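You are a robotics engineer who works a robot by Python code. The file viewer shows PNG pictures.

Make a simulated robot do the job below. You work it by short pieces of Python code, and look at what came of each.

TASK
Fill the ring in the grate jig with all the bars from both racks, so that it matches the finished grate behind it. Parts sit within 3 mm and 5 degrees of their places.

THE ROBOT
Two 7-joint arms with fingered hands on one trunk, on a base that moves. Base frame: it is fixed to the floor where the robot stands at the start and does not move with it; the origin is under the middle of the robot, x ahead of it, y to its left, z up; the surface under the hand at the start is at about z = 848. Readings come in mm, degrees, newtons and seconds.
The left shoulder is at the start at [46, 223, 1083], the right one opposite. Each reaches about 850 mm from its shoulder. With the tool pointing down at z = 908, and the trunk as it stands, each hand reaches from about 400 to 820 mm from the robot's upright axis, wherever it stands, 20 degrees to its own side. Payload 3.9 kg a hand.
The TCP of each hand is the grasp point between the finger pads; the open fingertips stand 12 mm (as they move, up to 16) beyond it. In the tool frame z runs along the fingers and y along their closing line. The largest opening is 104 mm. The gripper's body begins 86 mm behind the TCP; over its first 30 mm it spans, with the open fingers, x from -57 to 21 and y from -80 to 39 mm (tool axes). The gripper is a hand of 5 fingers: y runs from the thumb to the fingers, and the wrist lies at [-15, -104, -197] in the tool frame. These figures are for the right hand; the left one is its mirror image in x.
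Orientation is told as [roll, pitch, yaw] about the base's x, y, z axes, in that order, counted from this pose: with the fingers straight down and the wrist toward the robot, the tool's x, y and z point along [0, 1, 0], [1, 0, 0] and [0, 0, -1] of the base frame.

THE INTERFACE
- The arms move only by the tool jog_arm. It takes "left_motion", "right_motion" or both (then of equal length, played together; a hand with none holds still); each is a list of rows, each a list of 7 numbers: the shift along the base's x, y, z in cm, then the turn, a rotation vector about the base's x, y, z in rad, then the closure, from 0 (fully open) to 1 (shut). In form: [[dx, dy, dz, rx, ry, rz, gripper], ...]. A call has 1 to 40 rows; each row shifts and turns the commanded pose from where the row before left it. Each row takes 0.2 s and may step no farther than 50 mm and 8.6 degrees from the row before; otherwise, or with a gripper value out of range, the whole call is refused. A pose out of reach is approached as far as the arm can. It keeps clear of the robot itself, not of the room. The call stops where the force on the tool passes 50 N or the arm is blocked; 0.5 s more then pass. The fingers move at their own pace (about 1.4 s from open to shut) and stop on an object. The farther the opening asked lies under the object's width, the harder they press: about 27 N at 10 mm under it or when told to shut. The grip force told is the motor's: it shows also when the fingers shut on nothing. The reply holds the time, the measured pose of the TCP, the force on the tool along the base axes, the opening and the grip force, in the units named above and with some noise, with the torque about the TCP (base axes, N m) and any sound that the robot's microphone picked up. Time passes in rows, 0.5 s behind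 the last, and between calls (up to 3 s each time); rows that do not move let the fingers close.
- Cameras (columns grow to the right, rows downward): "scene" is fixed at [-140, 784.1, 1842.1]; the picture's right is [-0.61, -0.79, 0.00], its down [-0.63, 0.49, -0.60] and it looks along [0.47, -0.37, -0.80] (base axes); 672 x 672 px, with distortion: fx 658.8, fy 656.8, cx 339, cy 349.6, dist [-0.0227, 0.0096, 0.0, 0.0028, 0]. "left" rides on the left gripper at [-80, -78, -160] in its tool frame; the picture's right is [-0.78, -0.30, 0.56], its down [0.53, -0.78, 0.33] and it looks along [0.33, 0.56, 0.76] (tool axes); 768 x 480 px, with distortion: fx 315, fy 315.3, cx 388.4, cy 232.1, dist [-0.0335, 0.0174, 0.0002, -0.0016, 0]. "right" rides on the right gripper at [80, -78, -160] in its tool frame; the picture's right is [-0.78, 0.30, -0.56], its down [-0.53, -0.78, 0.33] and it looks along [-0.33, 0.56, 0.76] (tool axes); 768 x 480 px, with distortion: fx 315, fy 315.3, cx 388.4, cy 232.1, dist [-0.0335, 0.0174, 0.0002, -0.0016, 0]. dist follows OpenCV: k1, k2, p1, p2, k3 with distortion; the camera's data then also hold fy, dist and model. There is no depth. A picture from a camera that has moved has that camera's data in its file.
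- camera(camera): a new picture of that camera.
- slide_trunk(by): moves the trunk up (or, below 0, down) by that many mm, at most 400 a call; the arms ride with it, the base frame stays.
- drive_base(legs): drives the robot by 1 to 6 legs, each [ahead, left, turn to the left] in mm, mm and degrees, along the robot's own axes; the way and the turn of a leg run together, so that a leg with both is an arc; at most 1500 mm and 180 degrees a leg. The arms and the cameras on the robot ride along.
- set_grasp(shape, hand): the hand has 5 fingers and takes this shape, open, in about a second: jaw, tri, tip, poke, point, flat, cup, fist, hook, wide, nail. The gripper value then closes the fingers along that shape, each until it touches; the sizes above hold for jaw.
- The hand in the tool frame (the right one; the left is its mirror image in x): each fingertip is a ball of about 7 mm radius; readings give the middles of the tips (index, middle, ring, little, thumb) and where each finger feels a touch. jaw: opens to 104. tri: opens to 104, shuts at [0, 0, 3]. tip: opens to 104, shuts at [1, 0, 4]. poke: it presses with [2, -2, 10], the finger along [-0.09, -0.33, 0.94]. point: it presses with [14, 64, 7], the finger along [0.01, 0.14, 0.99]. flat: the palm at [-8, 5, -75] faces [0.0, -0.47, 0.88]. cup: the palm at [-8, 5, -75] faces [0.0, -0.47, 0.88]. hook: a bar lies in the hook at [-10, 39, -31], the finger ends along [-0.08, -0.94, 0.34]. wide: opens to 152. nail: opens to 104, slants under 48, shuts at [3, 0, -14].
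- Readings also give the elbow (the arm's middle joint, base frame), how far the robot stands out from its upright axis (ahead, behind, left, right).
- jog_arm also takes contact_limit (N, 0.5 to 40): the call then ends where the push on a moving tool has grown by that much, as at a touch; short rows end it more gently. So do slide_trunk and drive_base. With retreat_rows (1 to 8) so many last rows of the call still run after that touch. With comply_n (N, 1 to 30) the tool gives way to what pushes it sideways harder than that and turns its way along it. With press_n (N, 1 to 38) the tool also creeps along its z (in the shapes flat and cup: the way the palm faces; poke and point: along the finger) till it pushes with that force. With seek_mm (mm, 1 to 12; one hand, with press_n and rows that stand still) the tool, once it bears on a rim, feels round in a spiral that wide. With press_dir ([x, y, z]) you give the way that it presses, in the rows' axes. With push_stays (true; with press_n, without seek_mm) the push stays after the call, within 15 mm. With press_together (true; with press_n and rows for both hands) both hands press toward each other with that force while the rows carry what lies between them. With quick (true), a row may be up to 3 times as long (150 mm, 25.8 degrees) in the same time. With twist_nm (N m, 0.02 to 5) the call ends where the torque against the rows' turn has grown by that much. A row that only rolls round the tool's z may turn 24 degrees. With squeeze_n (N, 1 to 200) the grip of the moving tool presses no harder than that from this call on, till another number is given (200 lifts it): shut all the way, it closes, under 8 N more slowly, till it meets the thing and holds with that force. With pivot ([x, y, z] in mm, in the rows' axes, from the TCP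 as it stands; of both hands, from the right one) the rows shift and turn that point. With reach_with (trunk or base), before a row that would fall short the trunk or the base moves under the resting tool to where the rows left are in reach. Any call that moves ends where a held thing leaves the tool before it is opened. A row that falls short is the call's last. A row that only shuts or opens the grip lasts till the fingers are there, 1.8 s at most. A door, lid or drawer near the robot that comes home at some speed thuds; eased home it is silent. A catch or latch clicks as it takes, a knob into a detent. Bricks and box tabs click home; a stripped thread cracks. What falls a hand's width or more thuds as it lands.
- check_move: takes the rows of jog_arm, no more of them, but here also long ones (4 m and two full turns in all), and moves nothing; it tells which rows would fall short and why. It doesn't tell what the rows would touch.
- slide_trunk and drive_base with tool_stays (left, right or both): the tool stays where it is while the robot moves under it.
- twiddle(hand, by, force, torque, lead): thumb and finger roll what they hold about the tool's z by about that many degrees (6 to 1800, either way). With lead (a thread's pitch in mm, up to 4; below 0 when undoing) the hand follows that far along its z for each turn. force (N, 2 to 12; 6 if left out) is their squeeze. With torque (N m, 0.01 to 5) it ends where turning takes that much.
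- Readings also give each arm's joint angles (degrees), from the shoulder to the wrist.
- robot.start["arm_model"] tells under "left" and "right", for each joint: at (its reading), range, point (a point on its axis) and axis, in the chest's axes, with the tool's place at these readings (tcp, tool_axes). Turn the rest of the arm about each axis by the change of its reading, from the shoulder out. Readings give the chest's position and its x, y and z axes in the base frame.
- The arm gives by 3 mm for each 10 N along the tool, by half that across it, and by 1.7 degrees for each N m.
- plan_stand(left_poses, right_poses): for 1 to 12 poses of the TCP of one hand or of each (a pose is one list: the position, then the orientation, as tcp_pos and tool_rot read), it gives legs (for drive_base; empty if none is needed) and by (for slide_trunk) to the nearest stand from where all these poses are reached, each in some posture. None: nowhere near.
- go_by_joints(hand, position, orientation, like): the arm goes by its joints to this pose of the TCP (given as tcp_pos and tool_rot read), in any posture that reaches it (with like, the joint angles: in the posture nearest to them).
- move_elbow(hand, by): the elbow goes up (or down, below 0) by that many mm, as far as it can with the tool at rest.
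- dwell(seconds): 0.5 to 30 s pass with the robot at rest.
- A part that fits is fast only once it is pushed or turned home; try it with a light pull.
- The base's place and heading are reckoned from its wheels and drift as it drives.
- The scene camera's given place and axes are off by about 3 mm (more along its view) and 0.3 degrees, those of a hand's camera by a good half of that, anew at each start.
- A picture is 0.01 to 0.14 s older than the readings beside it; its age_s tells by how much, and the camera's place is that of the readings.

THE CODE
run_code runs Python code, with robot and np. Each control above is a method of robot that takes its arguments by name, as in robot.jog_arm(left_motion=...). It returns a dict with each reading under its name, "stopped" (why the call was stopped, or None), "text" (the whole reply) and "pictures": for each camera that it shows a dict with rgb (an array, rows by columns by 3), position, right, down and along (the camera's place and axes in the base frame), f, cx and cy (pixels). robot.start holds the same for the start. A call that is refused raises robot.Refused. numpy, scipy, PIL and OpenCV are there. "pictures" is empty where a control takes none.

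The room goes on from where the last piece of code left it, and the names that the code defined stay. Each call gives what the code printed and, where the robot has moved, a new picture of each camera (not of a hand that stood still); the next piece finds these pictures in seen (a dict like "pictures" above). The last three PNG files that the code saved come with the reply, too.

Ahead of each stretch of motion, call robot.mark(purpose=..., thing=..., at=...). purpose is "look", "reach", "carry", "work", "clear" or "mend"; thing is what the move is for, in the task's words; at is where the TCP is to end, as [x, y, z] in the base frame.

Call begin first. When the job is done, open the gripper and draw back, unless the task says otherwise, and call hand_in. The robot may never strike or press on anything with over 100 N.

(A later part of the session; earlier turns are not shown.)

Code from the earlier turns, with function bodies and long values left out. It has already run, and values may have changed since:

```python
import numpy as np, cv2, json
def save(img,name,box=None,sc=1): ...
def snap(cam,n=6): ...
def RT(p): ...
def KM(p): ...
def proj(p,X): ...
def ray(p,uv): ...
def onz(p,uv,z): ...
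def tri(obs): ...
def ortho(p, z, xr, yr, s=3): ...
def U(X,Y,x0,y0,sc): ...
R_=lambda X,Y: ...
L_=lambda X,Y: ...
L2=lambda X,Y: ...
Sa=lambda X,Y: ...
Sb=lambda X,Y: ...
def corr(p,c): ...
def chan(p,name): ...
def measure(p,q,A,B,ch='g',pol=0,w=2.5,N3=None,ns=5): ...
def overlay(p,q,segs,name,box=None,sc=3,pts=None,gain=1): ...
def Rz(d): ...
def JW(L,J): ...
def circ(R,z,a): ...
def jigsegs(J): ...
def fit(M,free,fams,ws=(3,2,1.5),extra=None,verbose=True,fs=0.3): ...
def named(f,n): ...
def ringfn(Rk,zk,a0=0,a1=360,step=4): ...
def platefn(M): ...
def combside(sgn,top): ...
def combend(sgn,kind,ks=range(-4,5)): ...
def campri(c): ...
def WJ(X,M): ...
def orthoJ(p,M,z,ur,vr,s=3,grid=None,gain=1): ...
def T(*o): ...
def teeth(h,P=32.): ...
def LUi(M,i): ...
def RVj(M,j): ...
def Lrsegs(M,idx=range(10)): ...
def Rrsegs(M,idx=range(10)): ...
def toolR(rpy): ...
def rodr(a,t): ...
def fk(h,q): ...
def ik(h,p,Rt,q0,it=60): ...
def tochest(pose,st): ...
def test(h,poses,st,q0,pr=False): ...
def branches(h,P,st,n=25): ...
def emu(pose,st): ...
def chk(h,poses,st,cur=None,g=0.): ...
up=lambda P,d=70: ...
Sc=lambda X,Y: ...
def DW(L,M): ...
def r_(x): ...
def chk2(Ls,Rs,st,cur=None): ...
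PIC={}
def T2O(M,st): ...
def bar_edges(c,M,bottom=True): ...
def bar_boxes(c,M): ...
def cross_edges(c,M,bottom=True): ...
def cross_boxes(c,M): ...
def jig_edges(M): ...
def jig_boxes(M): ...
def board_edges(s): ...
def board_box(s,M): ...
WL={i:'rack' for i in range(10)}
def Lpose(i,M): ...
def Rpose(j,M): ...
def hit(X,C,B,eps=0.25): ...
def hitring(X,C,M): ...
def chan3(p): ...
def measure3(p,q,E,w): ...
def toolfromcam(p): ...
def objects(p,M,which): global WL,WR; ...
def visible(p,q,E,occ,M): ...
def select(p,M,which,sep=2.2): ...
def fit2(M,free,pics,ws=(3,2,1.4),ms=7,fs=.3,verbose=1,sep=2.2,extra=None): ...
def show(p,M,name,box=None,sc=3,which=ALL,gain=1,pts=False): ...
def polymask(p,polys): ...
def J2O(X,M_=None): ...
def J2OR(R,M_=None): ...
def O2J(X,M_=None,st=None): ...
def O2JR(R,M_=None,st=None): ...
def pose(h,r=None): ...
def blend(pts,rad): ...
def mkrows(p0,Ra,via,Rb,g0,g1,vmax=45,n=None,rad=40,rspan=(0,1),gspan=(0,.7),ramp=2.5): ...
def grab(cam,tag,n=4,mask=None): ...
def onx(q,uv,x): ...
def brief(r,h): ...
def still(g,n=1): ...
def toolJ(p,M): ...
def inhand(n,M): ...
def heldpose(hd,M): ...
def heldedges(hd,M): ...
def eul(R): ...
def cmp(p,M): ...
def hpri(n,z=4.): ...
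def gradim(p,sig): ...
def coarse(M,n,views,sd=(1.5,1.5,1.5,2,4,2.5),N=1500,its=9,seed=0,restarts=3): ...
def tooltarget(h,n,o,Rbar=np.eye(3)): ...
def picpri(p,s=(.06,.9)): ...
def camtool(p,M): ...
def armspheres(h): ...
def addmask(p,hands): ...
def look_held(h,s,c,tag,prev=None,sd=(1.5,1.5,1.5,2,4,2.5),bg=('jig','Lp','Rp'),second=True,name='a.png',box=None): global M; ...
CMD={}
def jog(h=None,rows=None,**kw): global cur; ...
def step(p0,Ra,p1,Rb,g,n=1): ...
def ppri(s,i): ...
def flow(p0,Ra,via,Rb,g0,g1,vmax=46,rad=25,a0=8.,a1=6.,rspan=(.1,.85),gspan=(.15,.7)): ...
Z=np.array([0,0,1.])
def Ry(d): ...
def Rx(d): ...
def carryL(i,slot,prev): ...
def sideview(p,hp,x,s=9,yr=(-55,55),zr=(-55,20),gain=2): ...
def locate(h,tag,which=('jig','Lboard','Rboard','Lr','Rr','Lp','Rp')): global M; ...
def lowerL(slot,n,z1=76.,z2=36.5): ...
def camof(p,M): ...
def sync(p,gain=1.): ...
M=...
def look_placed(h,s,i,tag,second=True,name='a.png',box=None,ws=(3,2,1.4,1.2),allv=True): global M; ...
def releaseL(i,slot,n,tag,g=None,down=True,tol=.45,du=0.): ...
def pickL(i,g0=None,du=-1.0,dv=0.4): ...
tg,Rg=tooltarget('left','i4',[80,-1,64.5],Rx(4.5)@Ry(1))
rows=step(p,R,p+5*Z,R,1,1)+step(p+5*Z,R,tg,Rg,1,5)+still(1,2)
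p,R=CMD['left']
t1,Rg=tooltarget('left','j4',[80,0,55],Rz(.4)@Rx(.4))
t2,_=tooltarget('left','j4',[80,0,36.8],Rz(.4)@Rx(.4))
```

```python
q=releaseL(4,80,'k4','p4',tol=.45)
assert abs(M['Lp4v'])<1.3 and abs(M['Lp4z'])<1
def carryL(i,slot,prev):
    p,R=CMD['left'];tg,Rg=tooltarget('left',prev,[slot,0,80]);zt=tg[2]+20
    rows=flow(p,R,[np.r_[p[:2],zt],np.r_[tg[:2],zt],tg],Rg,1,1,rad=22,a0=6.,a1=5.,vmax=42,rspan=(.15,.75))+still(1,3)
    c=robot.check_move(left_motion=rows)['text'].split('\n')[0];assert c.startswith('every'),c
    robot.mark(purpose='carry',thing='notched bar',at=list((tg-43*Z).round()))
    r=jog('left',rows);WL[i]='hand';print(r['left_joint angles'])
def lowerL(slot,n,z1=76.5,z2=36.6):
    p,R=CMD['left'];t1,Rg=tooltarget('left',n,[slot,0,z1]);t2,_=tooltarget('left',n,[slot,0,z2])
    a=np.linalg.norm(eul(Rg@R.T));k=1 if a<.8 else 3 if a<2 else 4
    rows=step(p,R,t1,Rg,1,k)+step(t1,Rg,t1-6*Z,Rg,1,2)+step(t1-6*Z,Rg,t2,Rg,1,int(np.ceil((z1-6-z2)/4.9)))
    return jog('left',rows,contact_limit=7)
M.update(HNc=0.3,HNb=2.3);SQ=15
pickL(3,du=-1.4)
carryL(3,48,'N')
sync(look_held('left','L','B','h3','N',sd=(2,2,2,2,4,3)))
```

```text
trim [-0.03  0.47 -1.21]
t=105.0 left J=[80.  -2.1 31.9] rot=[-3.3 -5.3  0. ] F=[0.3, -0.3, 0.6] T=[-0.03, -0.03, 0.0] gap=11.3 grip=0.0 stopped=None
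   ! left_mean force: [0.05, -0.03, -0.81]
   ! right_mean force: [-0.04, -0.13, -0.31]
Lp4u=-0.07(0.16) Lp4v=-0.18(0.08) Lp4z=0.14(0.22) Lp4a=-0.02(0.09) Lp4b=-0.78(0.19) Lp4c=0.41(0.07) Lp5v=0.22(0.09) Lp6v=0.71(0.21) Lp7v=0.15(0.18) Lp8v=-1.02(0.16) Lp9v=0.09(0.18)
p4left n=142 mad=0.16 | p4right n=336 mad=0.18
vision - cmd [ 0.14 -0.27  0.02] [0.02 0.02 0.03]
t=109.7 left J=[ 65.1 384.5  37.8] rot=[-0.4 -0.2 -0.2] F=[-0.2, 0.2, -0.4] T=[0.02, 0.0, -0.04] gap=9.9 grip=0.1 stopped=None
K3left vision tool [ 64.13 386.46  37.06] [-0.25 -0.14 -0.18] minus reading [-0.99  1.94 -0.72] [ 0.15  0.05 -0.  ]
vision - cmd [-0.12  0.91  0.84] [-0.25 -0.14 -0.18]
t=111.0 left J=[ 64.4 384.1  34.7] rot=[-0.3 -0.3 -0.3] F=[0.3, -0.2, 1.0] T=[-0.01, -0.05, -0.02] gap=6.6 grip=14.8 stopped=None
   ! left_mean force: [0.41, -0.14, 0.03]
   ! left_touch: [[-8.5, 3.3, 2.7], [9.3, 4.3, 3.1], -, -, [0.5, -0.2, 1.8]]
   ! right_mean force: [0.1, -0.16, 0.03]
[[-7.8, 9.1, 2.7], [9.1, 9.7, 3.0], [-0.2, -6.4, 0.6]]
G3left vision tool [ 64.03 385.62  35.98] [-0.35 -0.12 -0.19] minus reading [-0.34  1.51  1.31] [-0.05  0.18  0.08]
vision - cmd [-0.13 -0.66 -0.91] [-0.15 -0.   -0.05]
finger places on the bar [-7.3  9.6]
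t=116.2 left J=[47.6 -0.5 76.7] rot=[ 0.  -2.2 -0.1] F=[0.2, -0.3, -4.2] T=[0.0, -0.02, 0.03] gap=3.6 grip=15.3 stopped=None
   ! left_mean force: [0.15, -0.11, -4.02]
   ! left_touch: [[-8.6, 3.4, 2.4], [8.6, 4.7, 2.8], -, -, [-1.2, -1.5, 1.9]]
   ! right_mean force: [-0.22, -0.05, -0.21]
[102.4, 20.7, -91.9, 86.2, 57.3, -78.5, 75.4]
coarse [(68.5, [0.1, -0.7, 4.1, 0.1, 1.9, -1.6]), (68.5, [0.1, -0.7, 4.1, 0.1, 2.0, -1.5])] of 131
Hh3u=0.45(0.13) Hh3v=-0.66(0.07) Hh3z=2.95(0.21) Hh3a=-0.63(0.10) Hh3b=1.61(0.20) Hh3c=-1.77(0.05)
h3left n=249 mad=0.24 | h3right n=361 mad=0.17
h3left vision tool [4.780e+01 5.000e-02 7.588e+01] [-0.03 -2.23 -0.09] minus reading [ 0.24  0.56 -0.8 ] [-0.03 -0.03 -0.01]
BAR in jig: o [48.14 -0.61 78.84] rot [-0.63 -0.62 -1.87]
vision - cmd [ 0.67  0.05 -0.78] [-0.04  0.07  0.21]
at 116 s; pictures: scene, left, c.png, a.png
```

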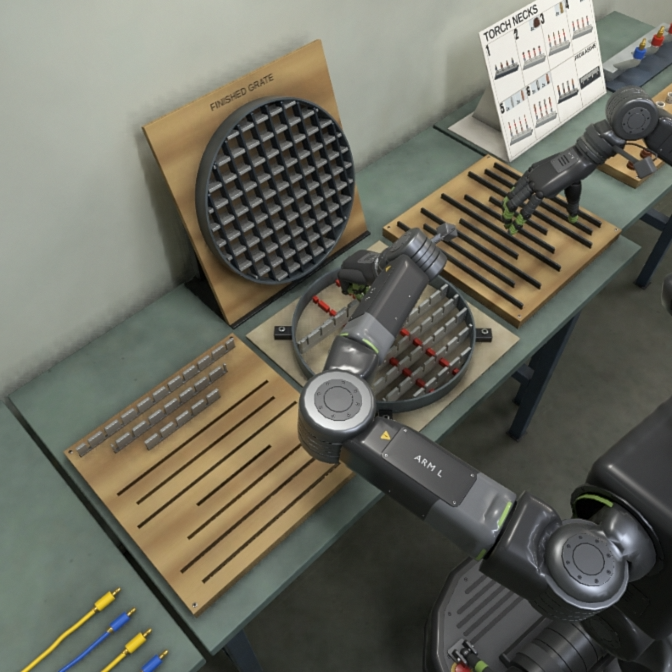

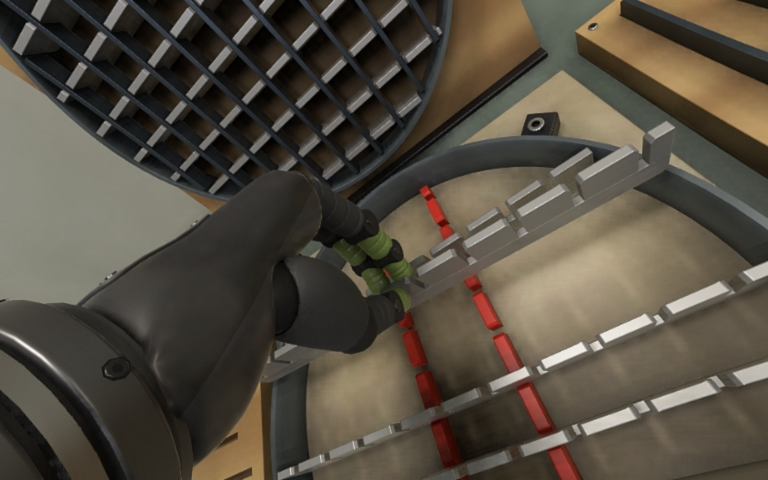

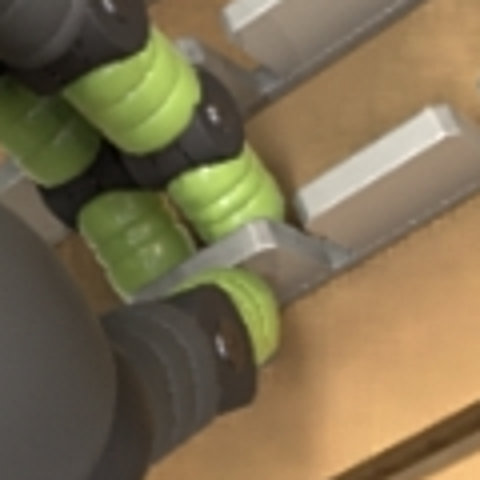

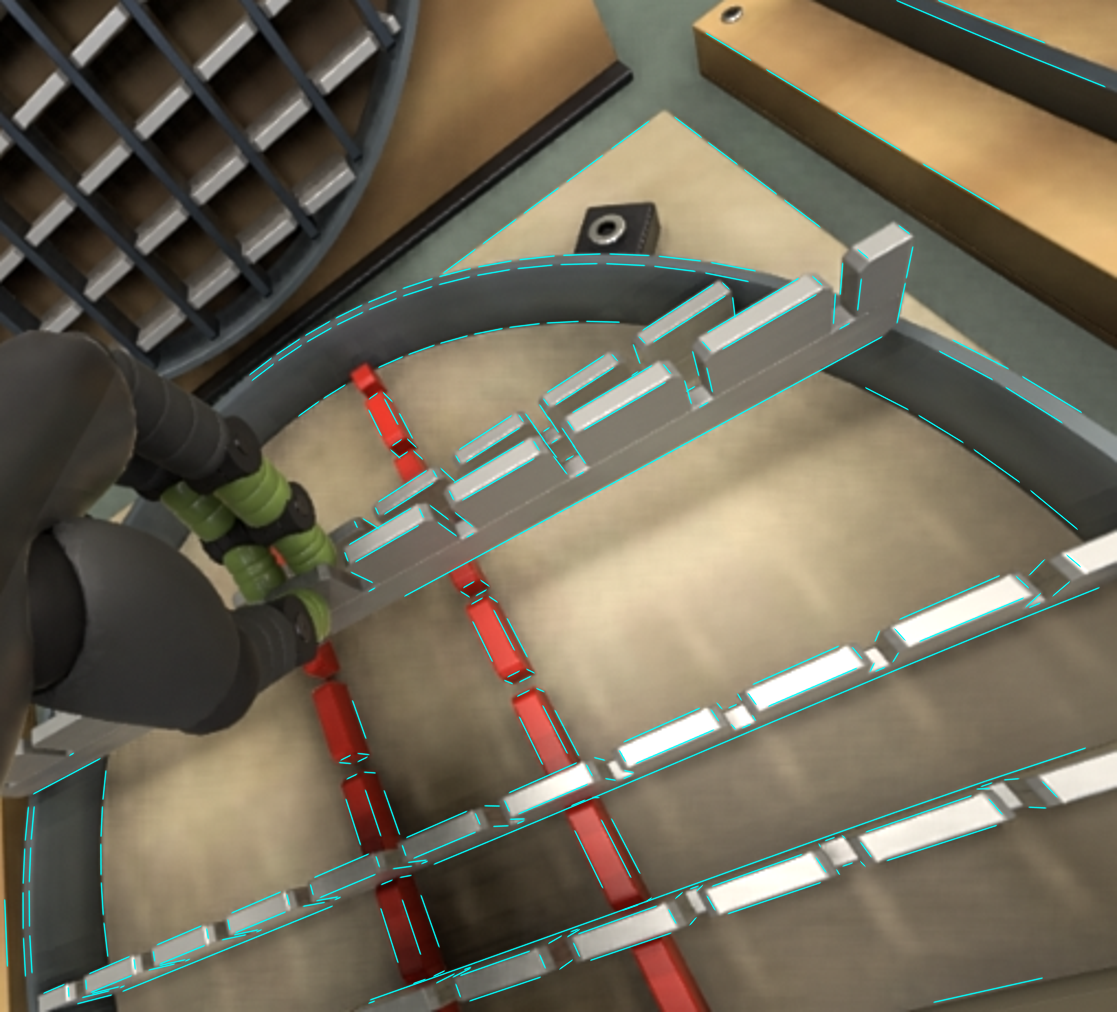

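```python
def lowerL(slot,n,z2=36.6,inw=6.,yk=.7):
    hp=PIC[n+'left'];R_,o=heldpose(hp['held'][0],M);yaw=eul(R_)[2];Rb=Rz(yaw*(1-yk));s=-np.sign(slot)*inw
    p,R=CMD['left'];T_=lambda du,z:tooltarget('left',n,[slot+du,0,z],Rb)
    t1,Rg=T_(s*.9,76);rows=step(p,R,t1,Rg,1,3 if inw else 2);last=t1
    for du,z in((s,72),(s,67.5),(s*.8,63.5),(s*.4,60),(s*.1,56.5),(0,52.5),(0,48.5),(0,44.5),(0,40.3),(0,z2)):
        t,_=T_(du,max(z,z2));rows+=step(last,Rg,t,Rg,1);last=t
    return jog('left',rows,contact_limit=7)
lowerL(48,'h3')
sync(look_held('left','L','B','i3','h3',sd=(1,1,1,1.5,2,1.5)),.6)
```

```text
t=119.2 left J=[48.  -0.4 34.3] rot=[ 0.8 -1.8  1.1] F=[0.5, 0.4, -2.9] T=[-0.01, -0.01, -0.04] gap=3.5 grip=14.5 stopped=None
   ! left_touch: [[-8.9, 3.3, 4.1], [8.3, 3.7, 2.7], -, -, [-0.6, -1.7, 1.9]]
coarse [(56.9, [0.6, -1.0, 1.9, -0.5, 0.9, -1.1]), (56.9, [0.5, -1.0, 2.0, -0.6, 0.9, -1.1])] of 113
Hi3u=0.75(0.20) Hi3v=-0.93(0.07) Hi3z=1.89(0.39) Hi3a=-0.87(0.20) Hi3b=0.62(0.18) Hi3c=-1.29(0.10)
i3left n=241 mad=0.23 | i3right n=331 mad=0.17
i3left vision tool [47.29  1.11 33.87] [ 0.76 -1.79  1.17] minus reading [-0.69  1.46 -0.41] [-0.05  0.    0.03]
BAR in jig: o [48.    0.17 35.77] rot [-0.09 -1.17 -0.12]
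vision - cmd [-0.32  0.43  0.22] [ 0.14 -0.17 -0.04]
at 119 s; pictures: scene, left, a.png
```

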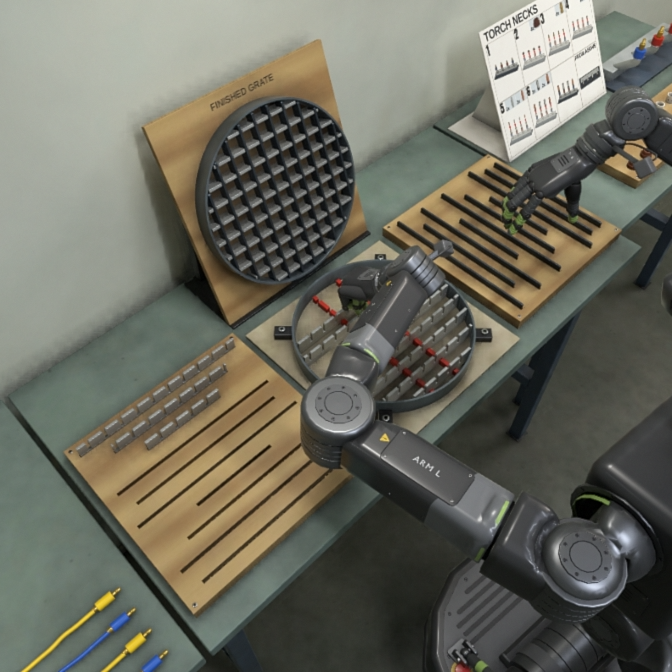

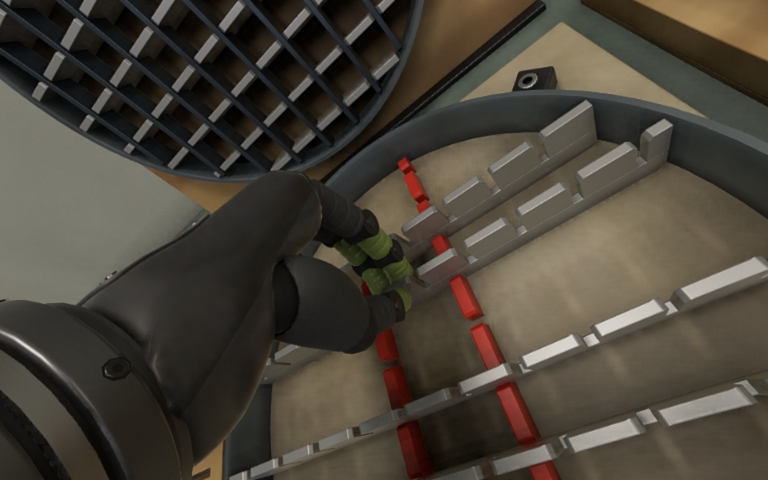

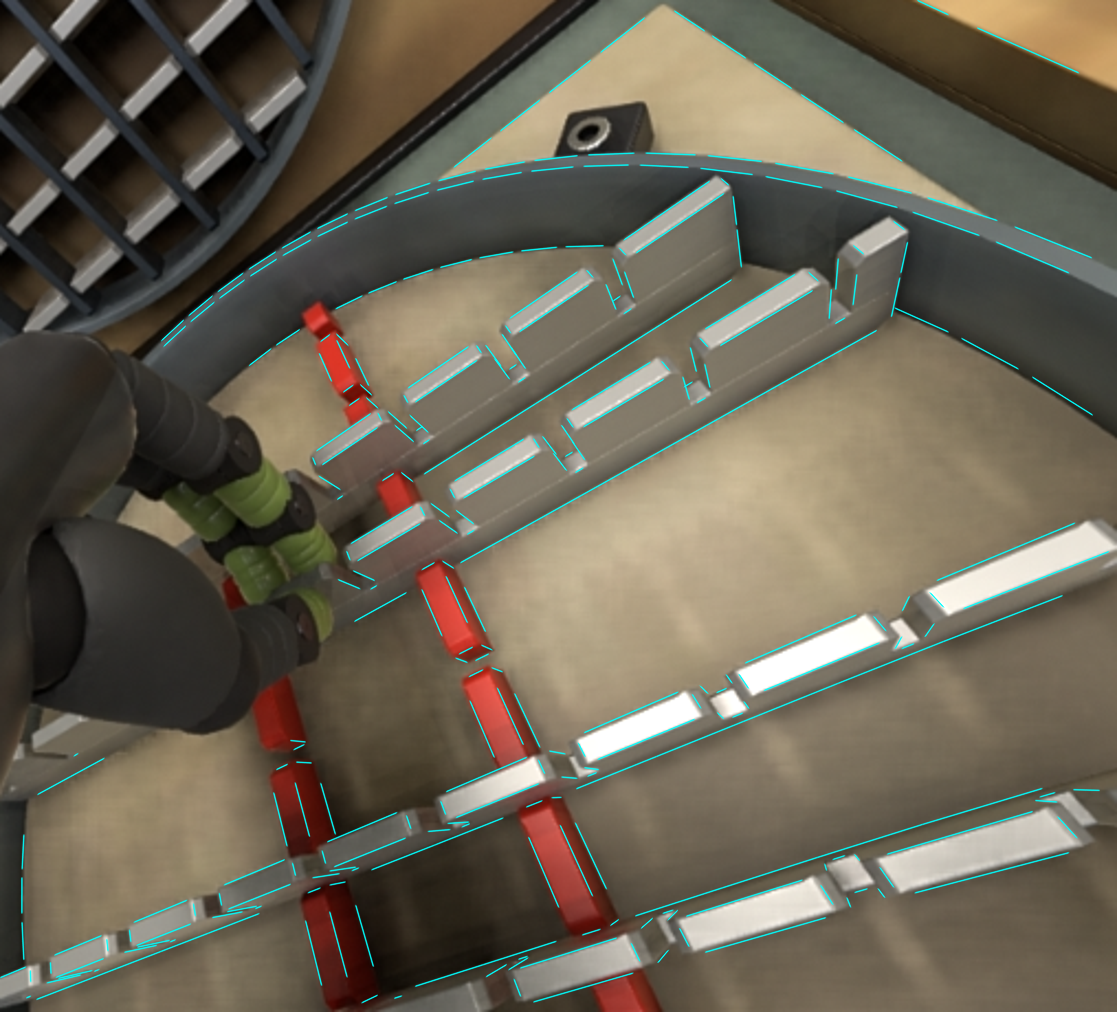

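```python
q=releaseL(3,48,'i3','p3',tol=.45,g=.897)
assert abs(M['Lp3v'])<1.3 and abs(M['Lp3z'])<1
GDZ=1.8;M.update(HNz=2.2,HNc=0)
pickL(2,du=-1.2);GDZ=3.2
carryL(2,140,'N');M.update(HNz=3.3)
sync(look_held('left','L','E','h2','N',sd=(2,2,2,2,4,3)))
```

```text
trim [-0.45  0.04 -0.17]
t=120.5 left J=[47.6  0.7 34.2] rot=[ 0.6 -1.9  1.1] F=[0.8, 0.0, 0.2] T=[0.02, 0.05, -0.01] gap=9.8 grip=0.0 stopped=None
   ! left_mean force: [0.28, 0.01, -0.97]
   ! right_mean force: [-0.04, -0.11, 0.03]
Lp3u=-0.26(0.14) Lp3v=-0.03(0.08) Lp3z=0.08(0.21) Lp3a=-0.02(0.09) Lp3b=-0.73(0.18) Lp3c=0.03(0.06) Lp4v=-0.13(0.07) Lp5v=0.47(0.07) Lp6v=0.80(0.21) Lp7v=0.21(0.18) Lp8v=-1.14(0.08) Lp9v=0.20(0.18)
p3left n=243 mad=0.25 | p3right n=330 mad=0.16
vision - cmd [-0.39  0.37  0.51] [ 0.03 -0.06  0.02]
t=125.1 left J=[101.5 384.2  37.2] rot=[-0.1 -0.1  0.2] F=[-0.6, -0.2, 0.4] T=[-0.01, 0.01, 0.0] gap=11.7 grip=0.0 stopped=None
K2left vision tool [ 98.69 386.17  37.15] [-0.11 -0.14  0.3 ] minus reading [-2.82  1.99 -0.03] [-0.01 -0.04  0.08]
vision - cmd [ 0.25  0.62 -0.47] [-0.11 -0.14  0.3 ]
t=126.4 left J=[101.7 384.   37.4] rot=[-0.1 -0.2  0.1] F=[0.8, -0.8, 1.5] T=[0.0, -0.02, -0.05] gap=8.3 grip=15.0 stopped=None
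   ! left_mean force: [0.19, 0.04, 0.07]
   ! left_touch: [[-9.0, 4.3, 3.5], [9.5, 4.0, 2.9], -, -, [-0.1, -1.2, 0.6]]
   ! right_mean force: [0.1, 0.07, -0.06]
[[-7.7, 8.7, 3.1], [8.7, 9.1, 3.0], [0.8, -5.0, 1.3]]
G2left vision tool [ 98.8  385.64  37.55] [-0.1  -0.22  0.26] minus reading [-2.88  1.68  0.18] [-0.   -0.02  0.14]
vision - cmd [ 0.16 -0.41  0.31] [-0.02 -0.11  0.02]
finger places on the bar [-7.2  9.2]
t=131.8 left J=[140.7  -2.4  78.2] rot=[ 0.3 -2.2 -0.3] F=[0.5, -0.4, -1.3] T=[-0.03, 0.01, 0.03] gap=7.2 grip=15.9 stopped=None
   ! left_mean force: [-0.25, -0.02, -1.82]
   ! left_touch: [[-7.7, 3.4, 2.5], [9.3, 4.4, 1.6], -, -, [-0.1, -0.6, 1.9]]
   ! right_mean force: [0.29, -0.01, -0.07]
[101.4, 10.9, -91.5, 57.2, 61.3, -68.8, 58.0]
coarse [(39.5, [1.2, -0.4, 2.2, 0.8, 2.2, -0.0]), (39.4, [1.2, -0.4, 2.2, 0.8, 2.1, -0.0])] of 69
Hh2u=1.08(0.26) Hh2v=-0.67(0.12) Hh2z=2.41(0.37) Hh2a=0.40(0.30) Hh2b=2.38(0.33) Hh2c=-0.24(0.24)
h2left n=160 mad=0.26 | h2right n=388 mad=0.15
h2left vision tool [138.94  -1.53  77.64] [ 0.31 -2.22 -0.25] minus reading [-1.79  0.83 -0.53] [ 0.02 -0.02  0.02]
BAR in jig: o [139.92  -2.22  80.09] rot [ 0.72  0.16 -0.48]
vision - cmd [-0.15 -1.53 -0.12] [ 0.32  0.08 -0.24]
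at 132 s; pictures: scene, left, c.png, a.png
```

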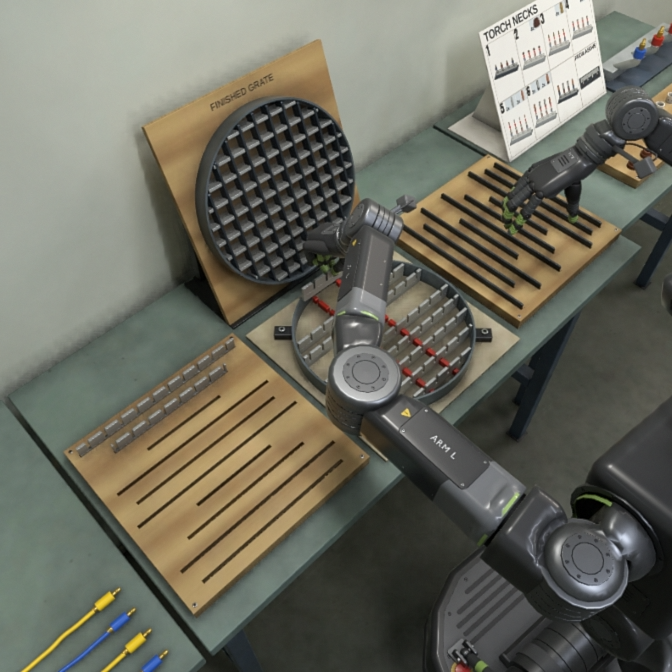

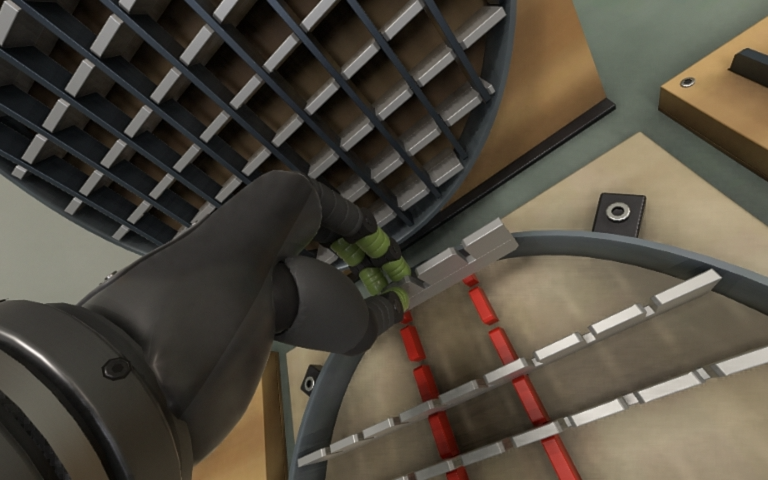

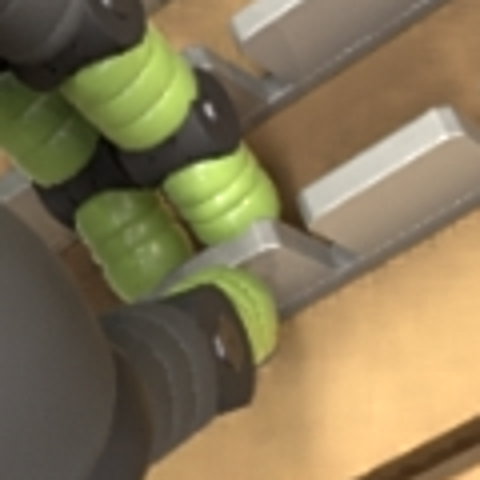

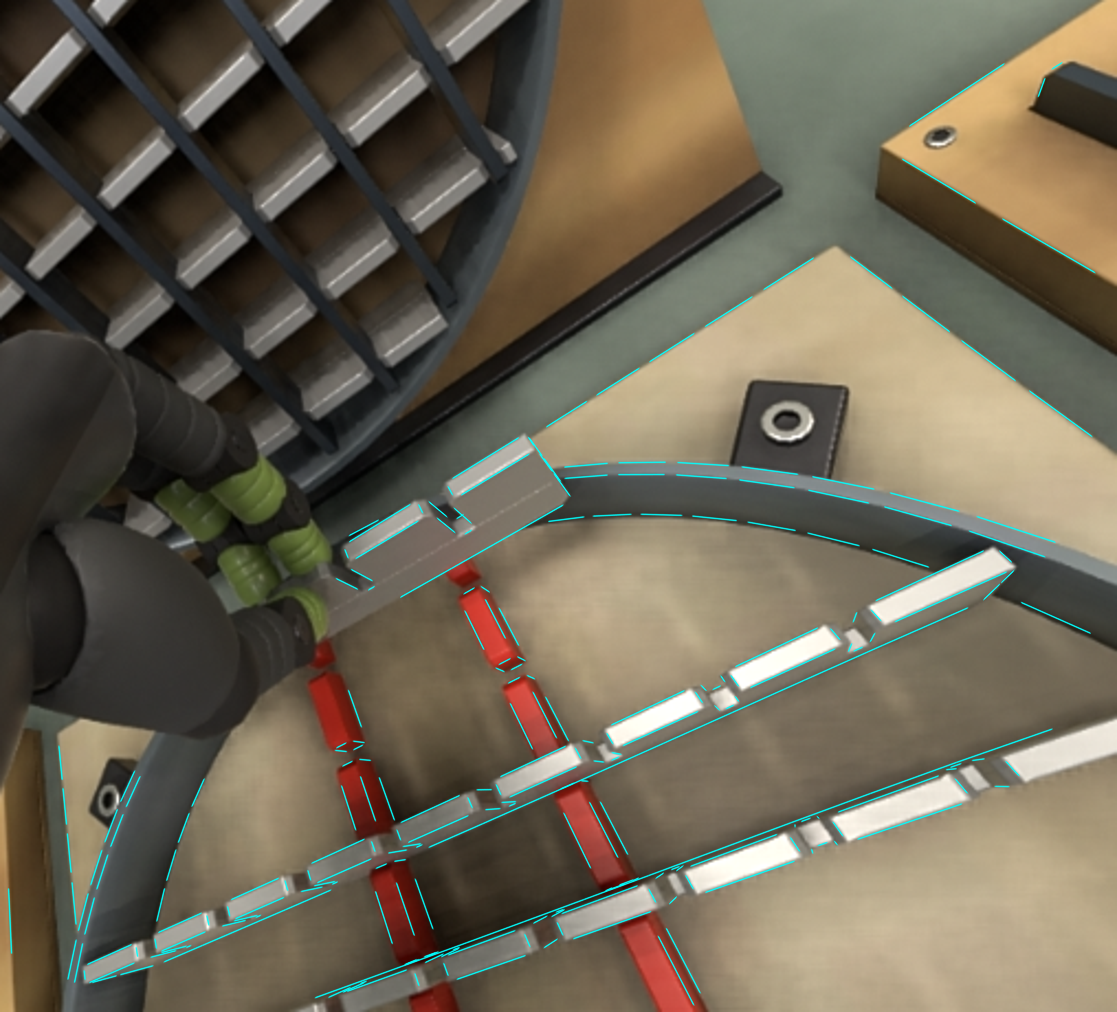

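```python
lowerL(143.7,'h2',z2=41.,inw=3.5)
sync(look_held('left','L','E','i2','h2',sd=(1,1,1,1.5,2,1.5)),.6)
```

```text
t=134.6 left J=[142.3  -1.2  37.2] rot=[-0.4 -2.2 -0.3] F=[0.9, -0.9, -1.6] T=[0.0, -0.04, 0.0] gap=7.2 grip=15.0 stopped=None
   ! left_touch: [[-7.8, 3.9, 3.1], [9.4, 4.3, 1.5], -, -, [-0.6, -0.6, 2.2]]
coarse [(26.1, [1.5, -0.8, 2.3, 0.8, 3.4, -0.4]), (26.1, [1.6, -0.8, 2.3, 0.9, 3.5, -0.4])] of 49
Hi2u=1.26(0.37) Hi2v=-0.66(0.18) Hi2z=2.20(0.73) Hi2a=0.04(0.48) Hi2b=1.74(0.60) Hi2c=-0.18(0.36)
i2left n=148 mad=0.22 | i2right n=373 mad=0.17
i2left vision tool [141.9    0.46  39.13] [-0.35 -2.24 -0.2 ] minus reading [-0.37  1.69  1.96] [ 0.06 -0.04  0.08]
BAR in jig: o [143.07  -0.19  41.38] rot [-0.3  -0.51 -0.38]
vision - cmd [-0.82 -0.19  0.59] [ 0.06  0.14 -0.3 ]
at 135 s; pictures: scene, left, a.png
```

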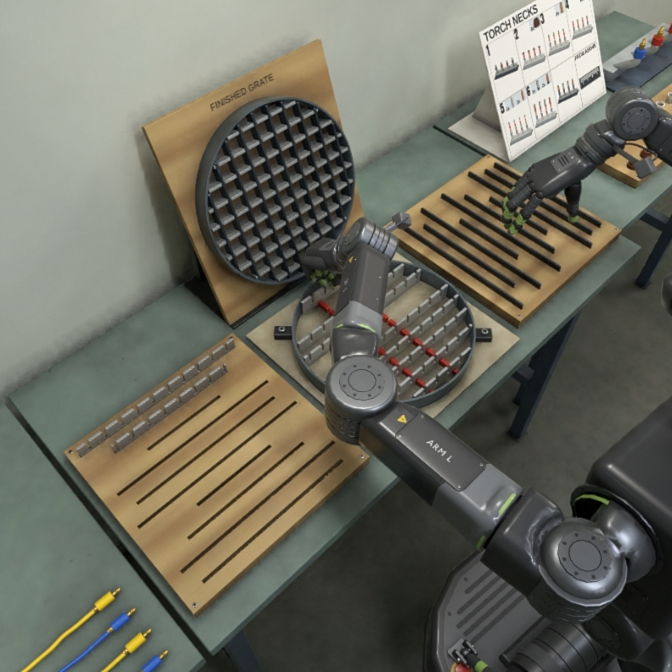

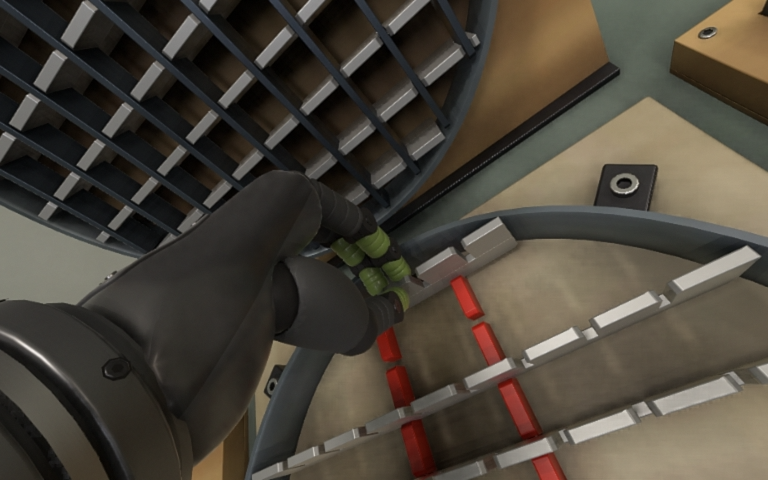

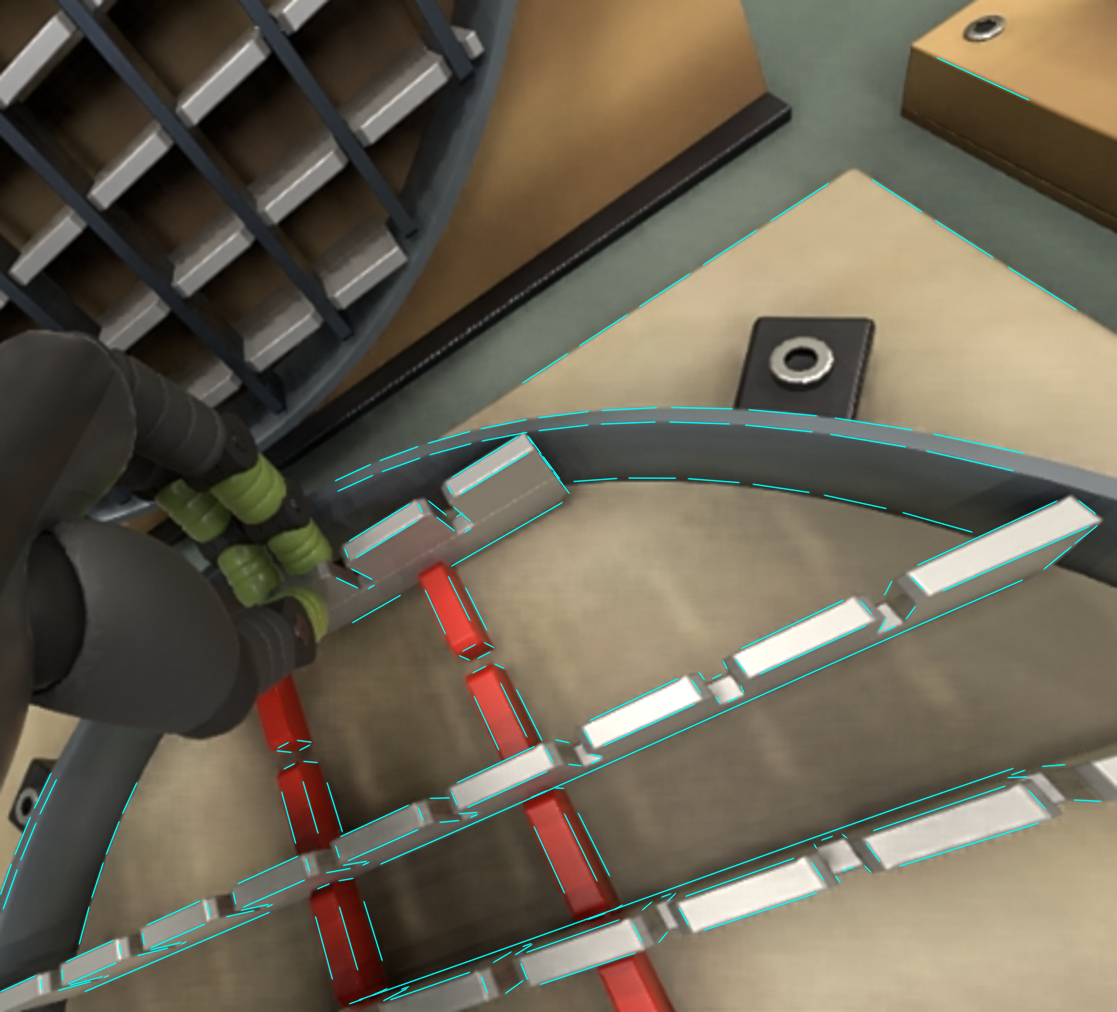

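```python
p,R=CMD['left'];t=J2O(O2J(p)+[0,0.1,-2])
r=jog('left',step(p,R,t,R,1,1)+still(1,1)+still(.892,1));WL[2]=144
q=look_placed('left','L',2,'p2');sync(q)
```

```text
t=135.7 left J=[143.7  -0.3  38.1] rot=[-0.5 -2.1 -0.3] F=[-0.4, 1.6, -0.8] T=[0.02, -0.02, -0.01] gap=10.7 grip=0.0 stopped=None
   ! left_mean force: [0.29, -0.03, -1.26]
   ! right_mean force: [0.37, -0.01, -0.05]
Lp2u=-0.62(0.25) Lp2v=0.21(0.15) Lp2z=0.19(0.40) Lp2a=-0.01(0.10) Lp2b=-1.51(0.30) Lp2c=0.06(0.19) Lp3v=0.06(0.08) Lp4v=-0.01(0.07) Lp5v=0.57(0.17) Lp6v=0.86(0.21) Lp7v=0.19(0.18) Lp8v=-0.92(0.15) Lp9v=0.30(0.18)
p2left n=147 mad=0.20 | p2right n=375 mad=0.16
vision - cmd [-0.21  0.01  0.42] [ 0.    0.15 -0.12]
at 136 s; pictures: scene, left, a.png
```

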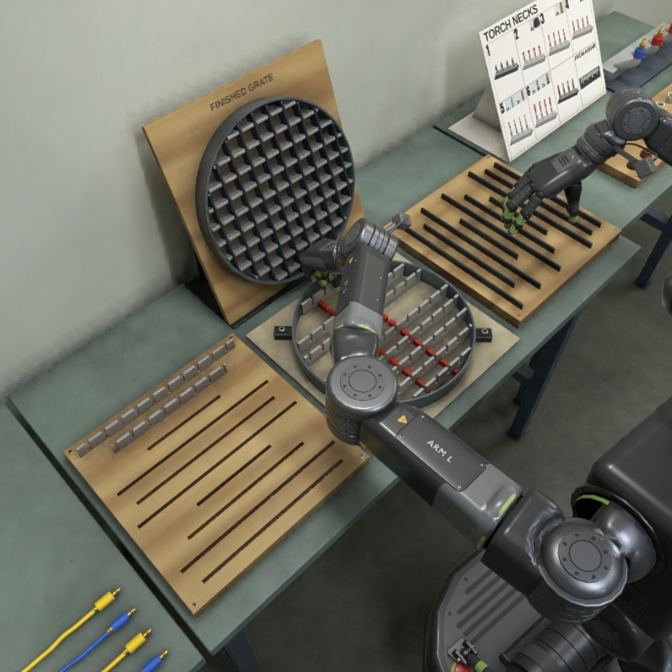

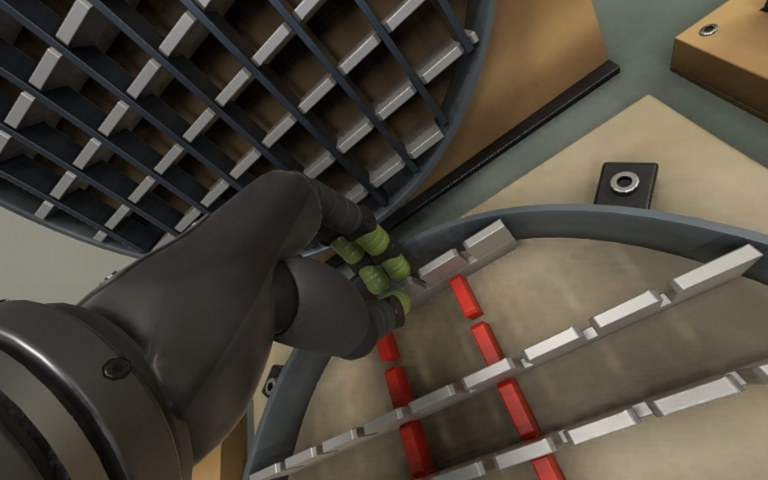

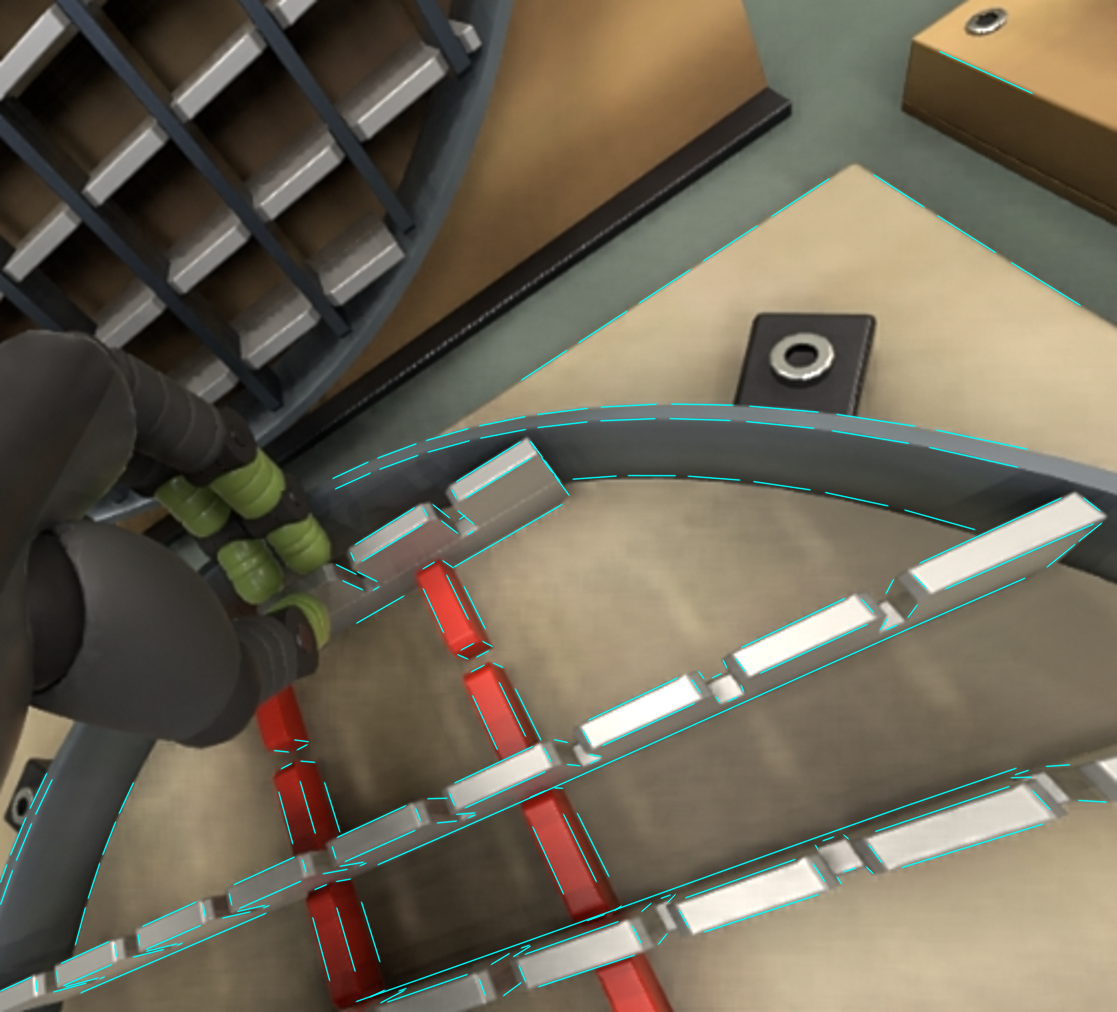

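```python
pickL(1,du=-1.4)
carryL(1,107,'N')
sync(look_held('left','L','D','h1','N',sd=(2,2,2,2,4,3)))
```

```text
t=140.3 left J=[133.1 385.6  33.9] rot=[0.  0.  0.2] F=[0.2, 0.0, 0.2] T=[0.03, -0.01, 0.01] gap=11.4 grip=0.0 stopped=None
K1left vision tool [131.86 386.51  35.3 ] [-0.04  0.09  0.2 ] minus reading [-1.2   0.92  1.43] [-0.04  0.09 -0.02]
vision - cmd [-0.36  0.96 -0.91] [-0.04  0.09  0.2 ]
t=141.6 left J=[134.2 385.7  34.6] rot=[ 0.  -0.1  0.3] F=[0.4, 0.6, -0.2] T=[0.0, -0.03, 0.05] gap=5.0 grip=15.3 stopped=None
   ! left_mean force: [0.65, 0.3, 0.1]
   ! left_touch: [[-9.2, 4.2, 4.8], [8.6, 3.3, 3.1], -, -, [-1.9, -1.8, 1.5]]
   ! right_mean force: [-0.05, -0.04, 0.08]
[[-9.5, 7.9, 3.3], [9.2, 7.6, 3.0], [-1.7, -7.1, 1.9]]
G1left vision tool [132.8  386.59  35.02] [-0.11  0.02  0.21] minus reading [-1.37  0.92  0.44] [-0.11  0.12 -0.11]
vision - cmd [ 0.87  0.27 -0.47] [-0.08 -0.05  0.05]
finger places on the bar [-8.1 10.6]
t=147.0 left J=[106.5  -1.6  75.8] rot=[ 0.  -2.4 -0.2] F=[-0.2, 0.3, -3.6] T=[0.01, 0.0, 0.01] gap=5.0 grip=15.2 stopped=None
   ! left_mean force: [0.11, 0.2, -2.83]
   ! left_touch: [[-7.7, 2.3, 3.0], [10.2, 4.0, 3.1], -, -, [-0.5, -1.8, 2.5]]
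   ! right_mean force: [-0.15, -0.05, -0.17]
[102.0, 15.4, -92.2, 69.5, 59.4, -72.2, 65.6]
coarse [(51.5, [0.1, -1.1, 4.5, -1.5, 2.4, -2.7]), (51.5, [0.0, -1.1, 4.5, -1.5, 2.4, -2.7])] of 99
Hh1u=0.00(0.13) Hh1v=-1.24(0.06) Hh1z=4.51(0.18) Hh1a=-1.25(0.12) Hh1b=2.32(0.26) Hh1c=-2.68(0.07)
h1left n=256 mad=0.26 | h1right n=380 mad=0.14
h1left vision tool [106.06  -1.18  75.89] [-0.1  -2.4  -0.05] minus reading [-0.45  0.38  0.11] [-0.09  0.    0.12]
BAR in jig: o [105.87  -2.41  80.39] rot [-1.28 -0.08 -2.76]
vision - cmd [-0.08 -1.18 -0.78] [-0.09 -0.1  -0.05]
at 147 s; pictures: scene, left, c.png, a.png
```

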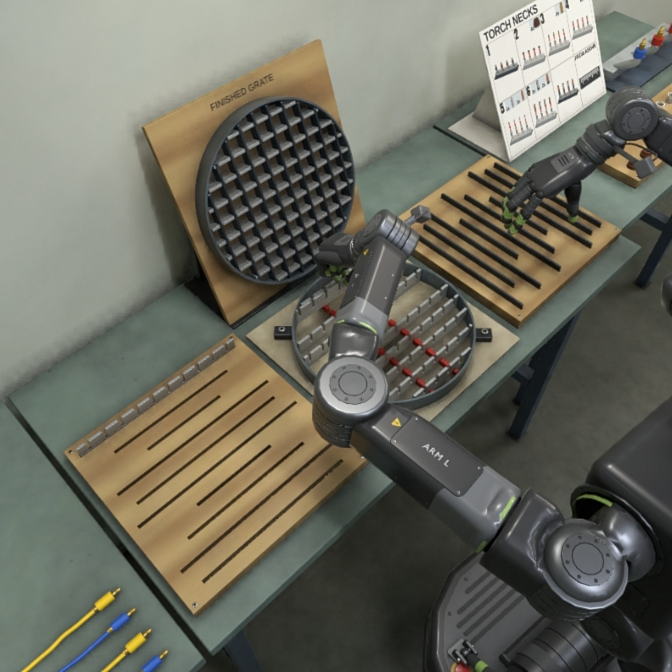

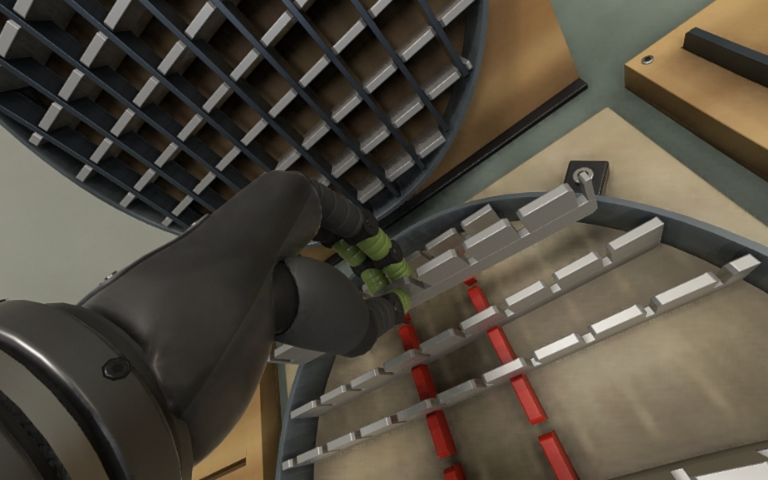

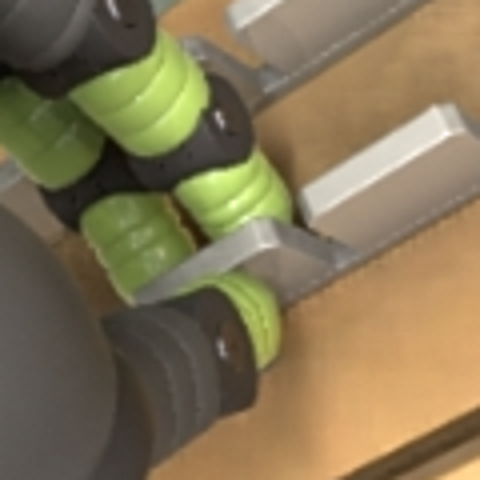

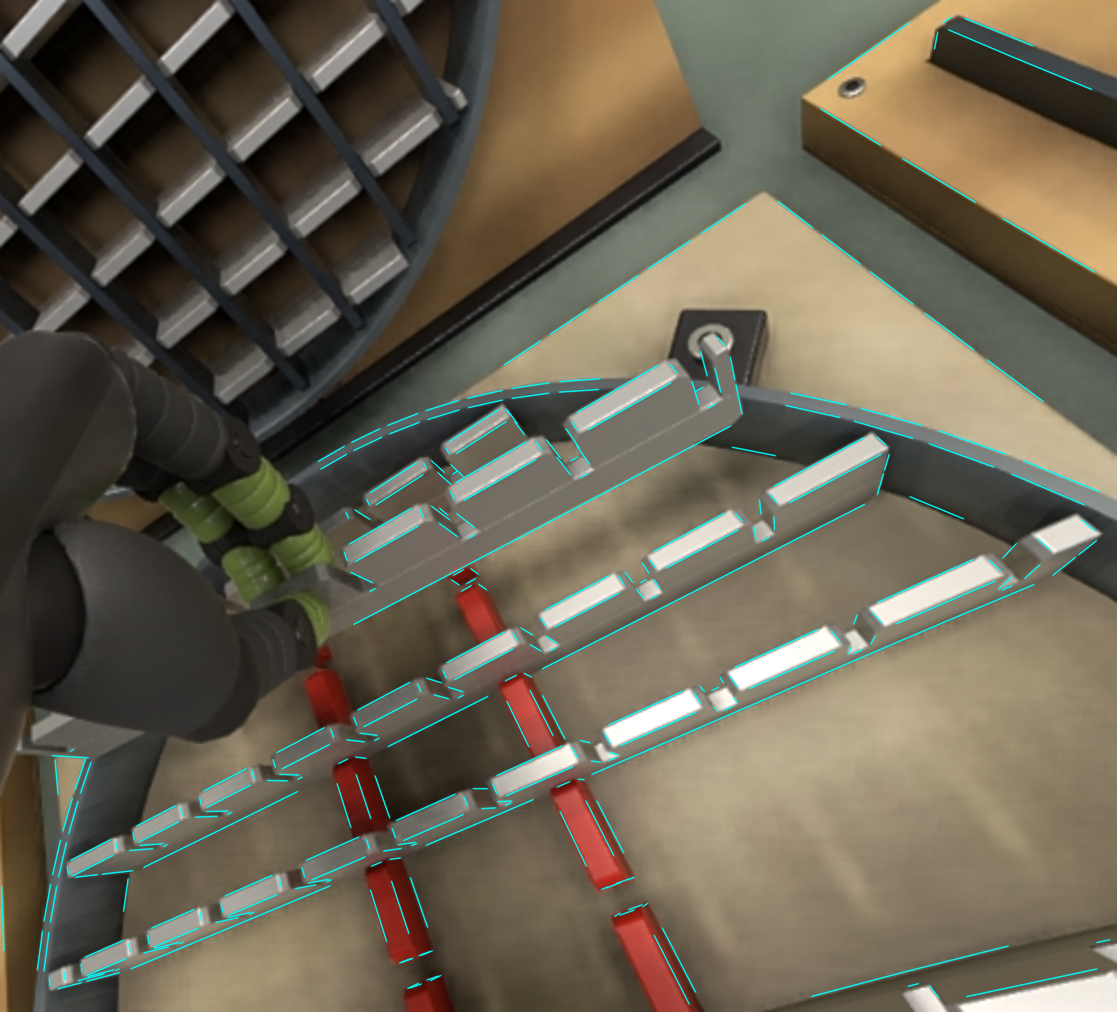

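```python
lowerL(112,'h1',z2=38.,inw=6,yk=.85)
sync(look_held('left','L','D','i1','h1',sd=(1,1,1,1.5,2,1.5)),.6)
```

```text
t=150.0 left J=[113.1   0.2  34.2] rot=[ 1.3 -2.6  2.2] F=[-0.4, 0.3, -3.8] T=[-0.02, 0.0, -0.03] gap=5.0 grip=15.1 stopped=None
   ! left_touch: [[-7.9, 2.1, 3.2], [9.4, 3.0, 3.2], -, -, [-0.5, -2.4, 1.7]]
coarse [(39.5, [0.1, -1.4, 3.3, -1.3, 2.8, -2.2]), (39.5, [0.1, -1.4, 3.4, -1.3, 2.7, -2.2])] of 79
Hi1u=0.10(0.12) Hi1v=-1.39(0.06) Hi1z=4.15(0.22) Hi1a=-1.02(0.14) Hi1b=3.03(0.31) Hi1c=-2.14(0.06)
i1left n=215 mad=0.25 | i1right n=367 mad=0.15
i1left vision tool [112.1    2.62  34.15] [ 1.24 -2.52  2.32] minus reading [-1.04  2.41 -0.03] [-0.11  0.05  0.06]
BAR in jig: o [112.08   1.15  38.27] rot [0.21 0.51 0.19]
vision - cmd [-0.03  1.29  0.63] [ 0.01 -0.2   0.05]
at 150 s; pictures: scene, left, a.png
```

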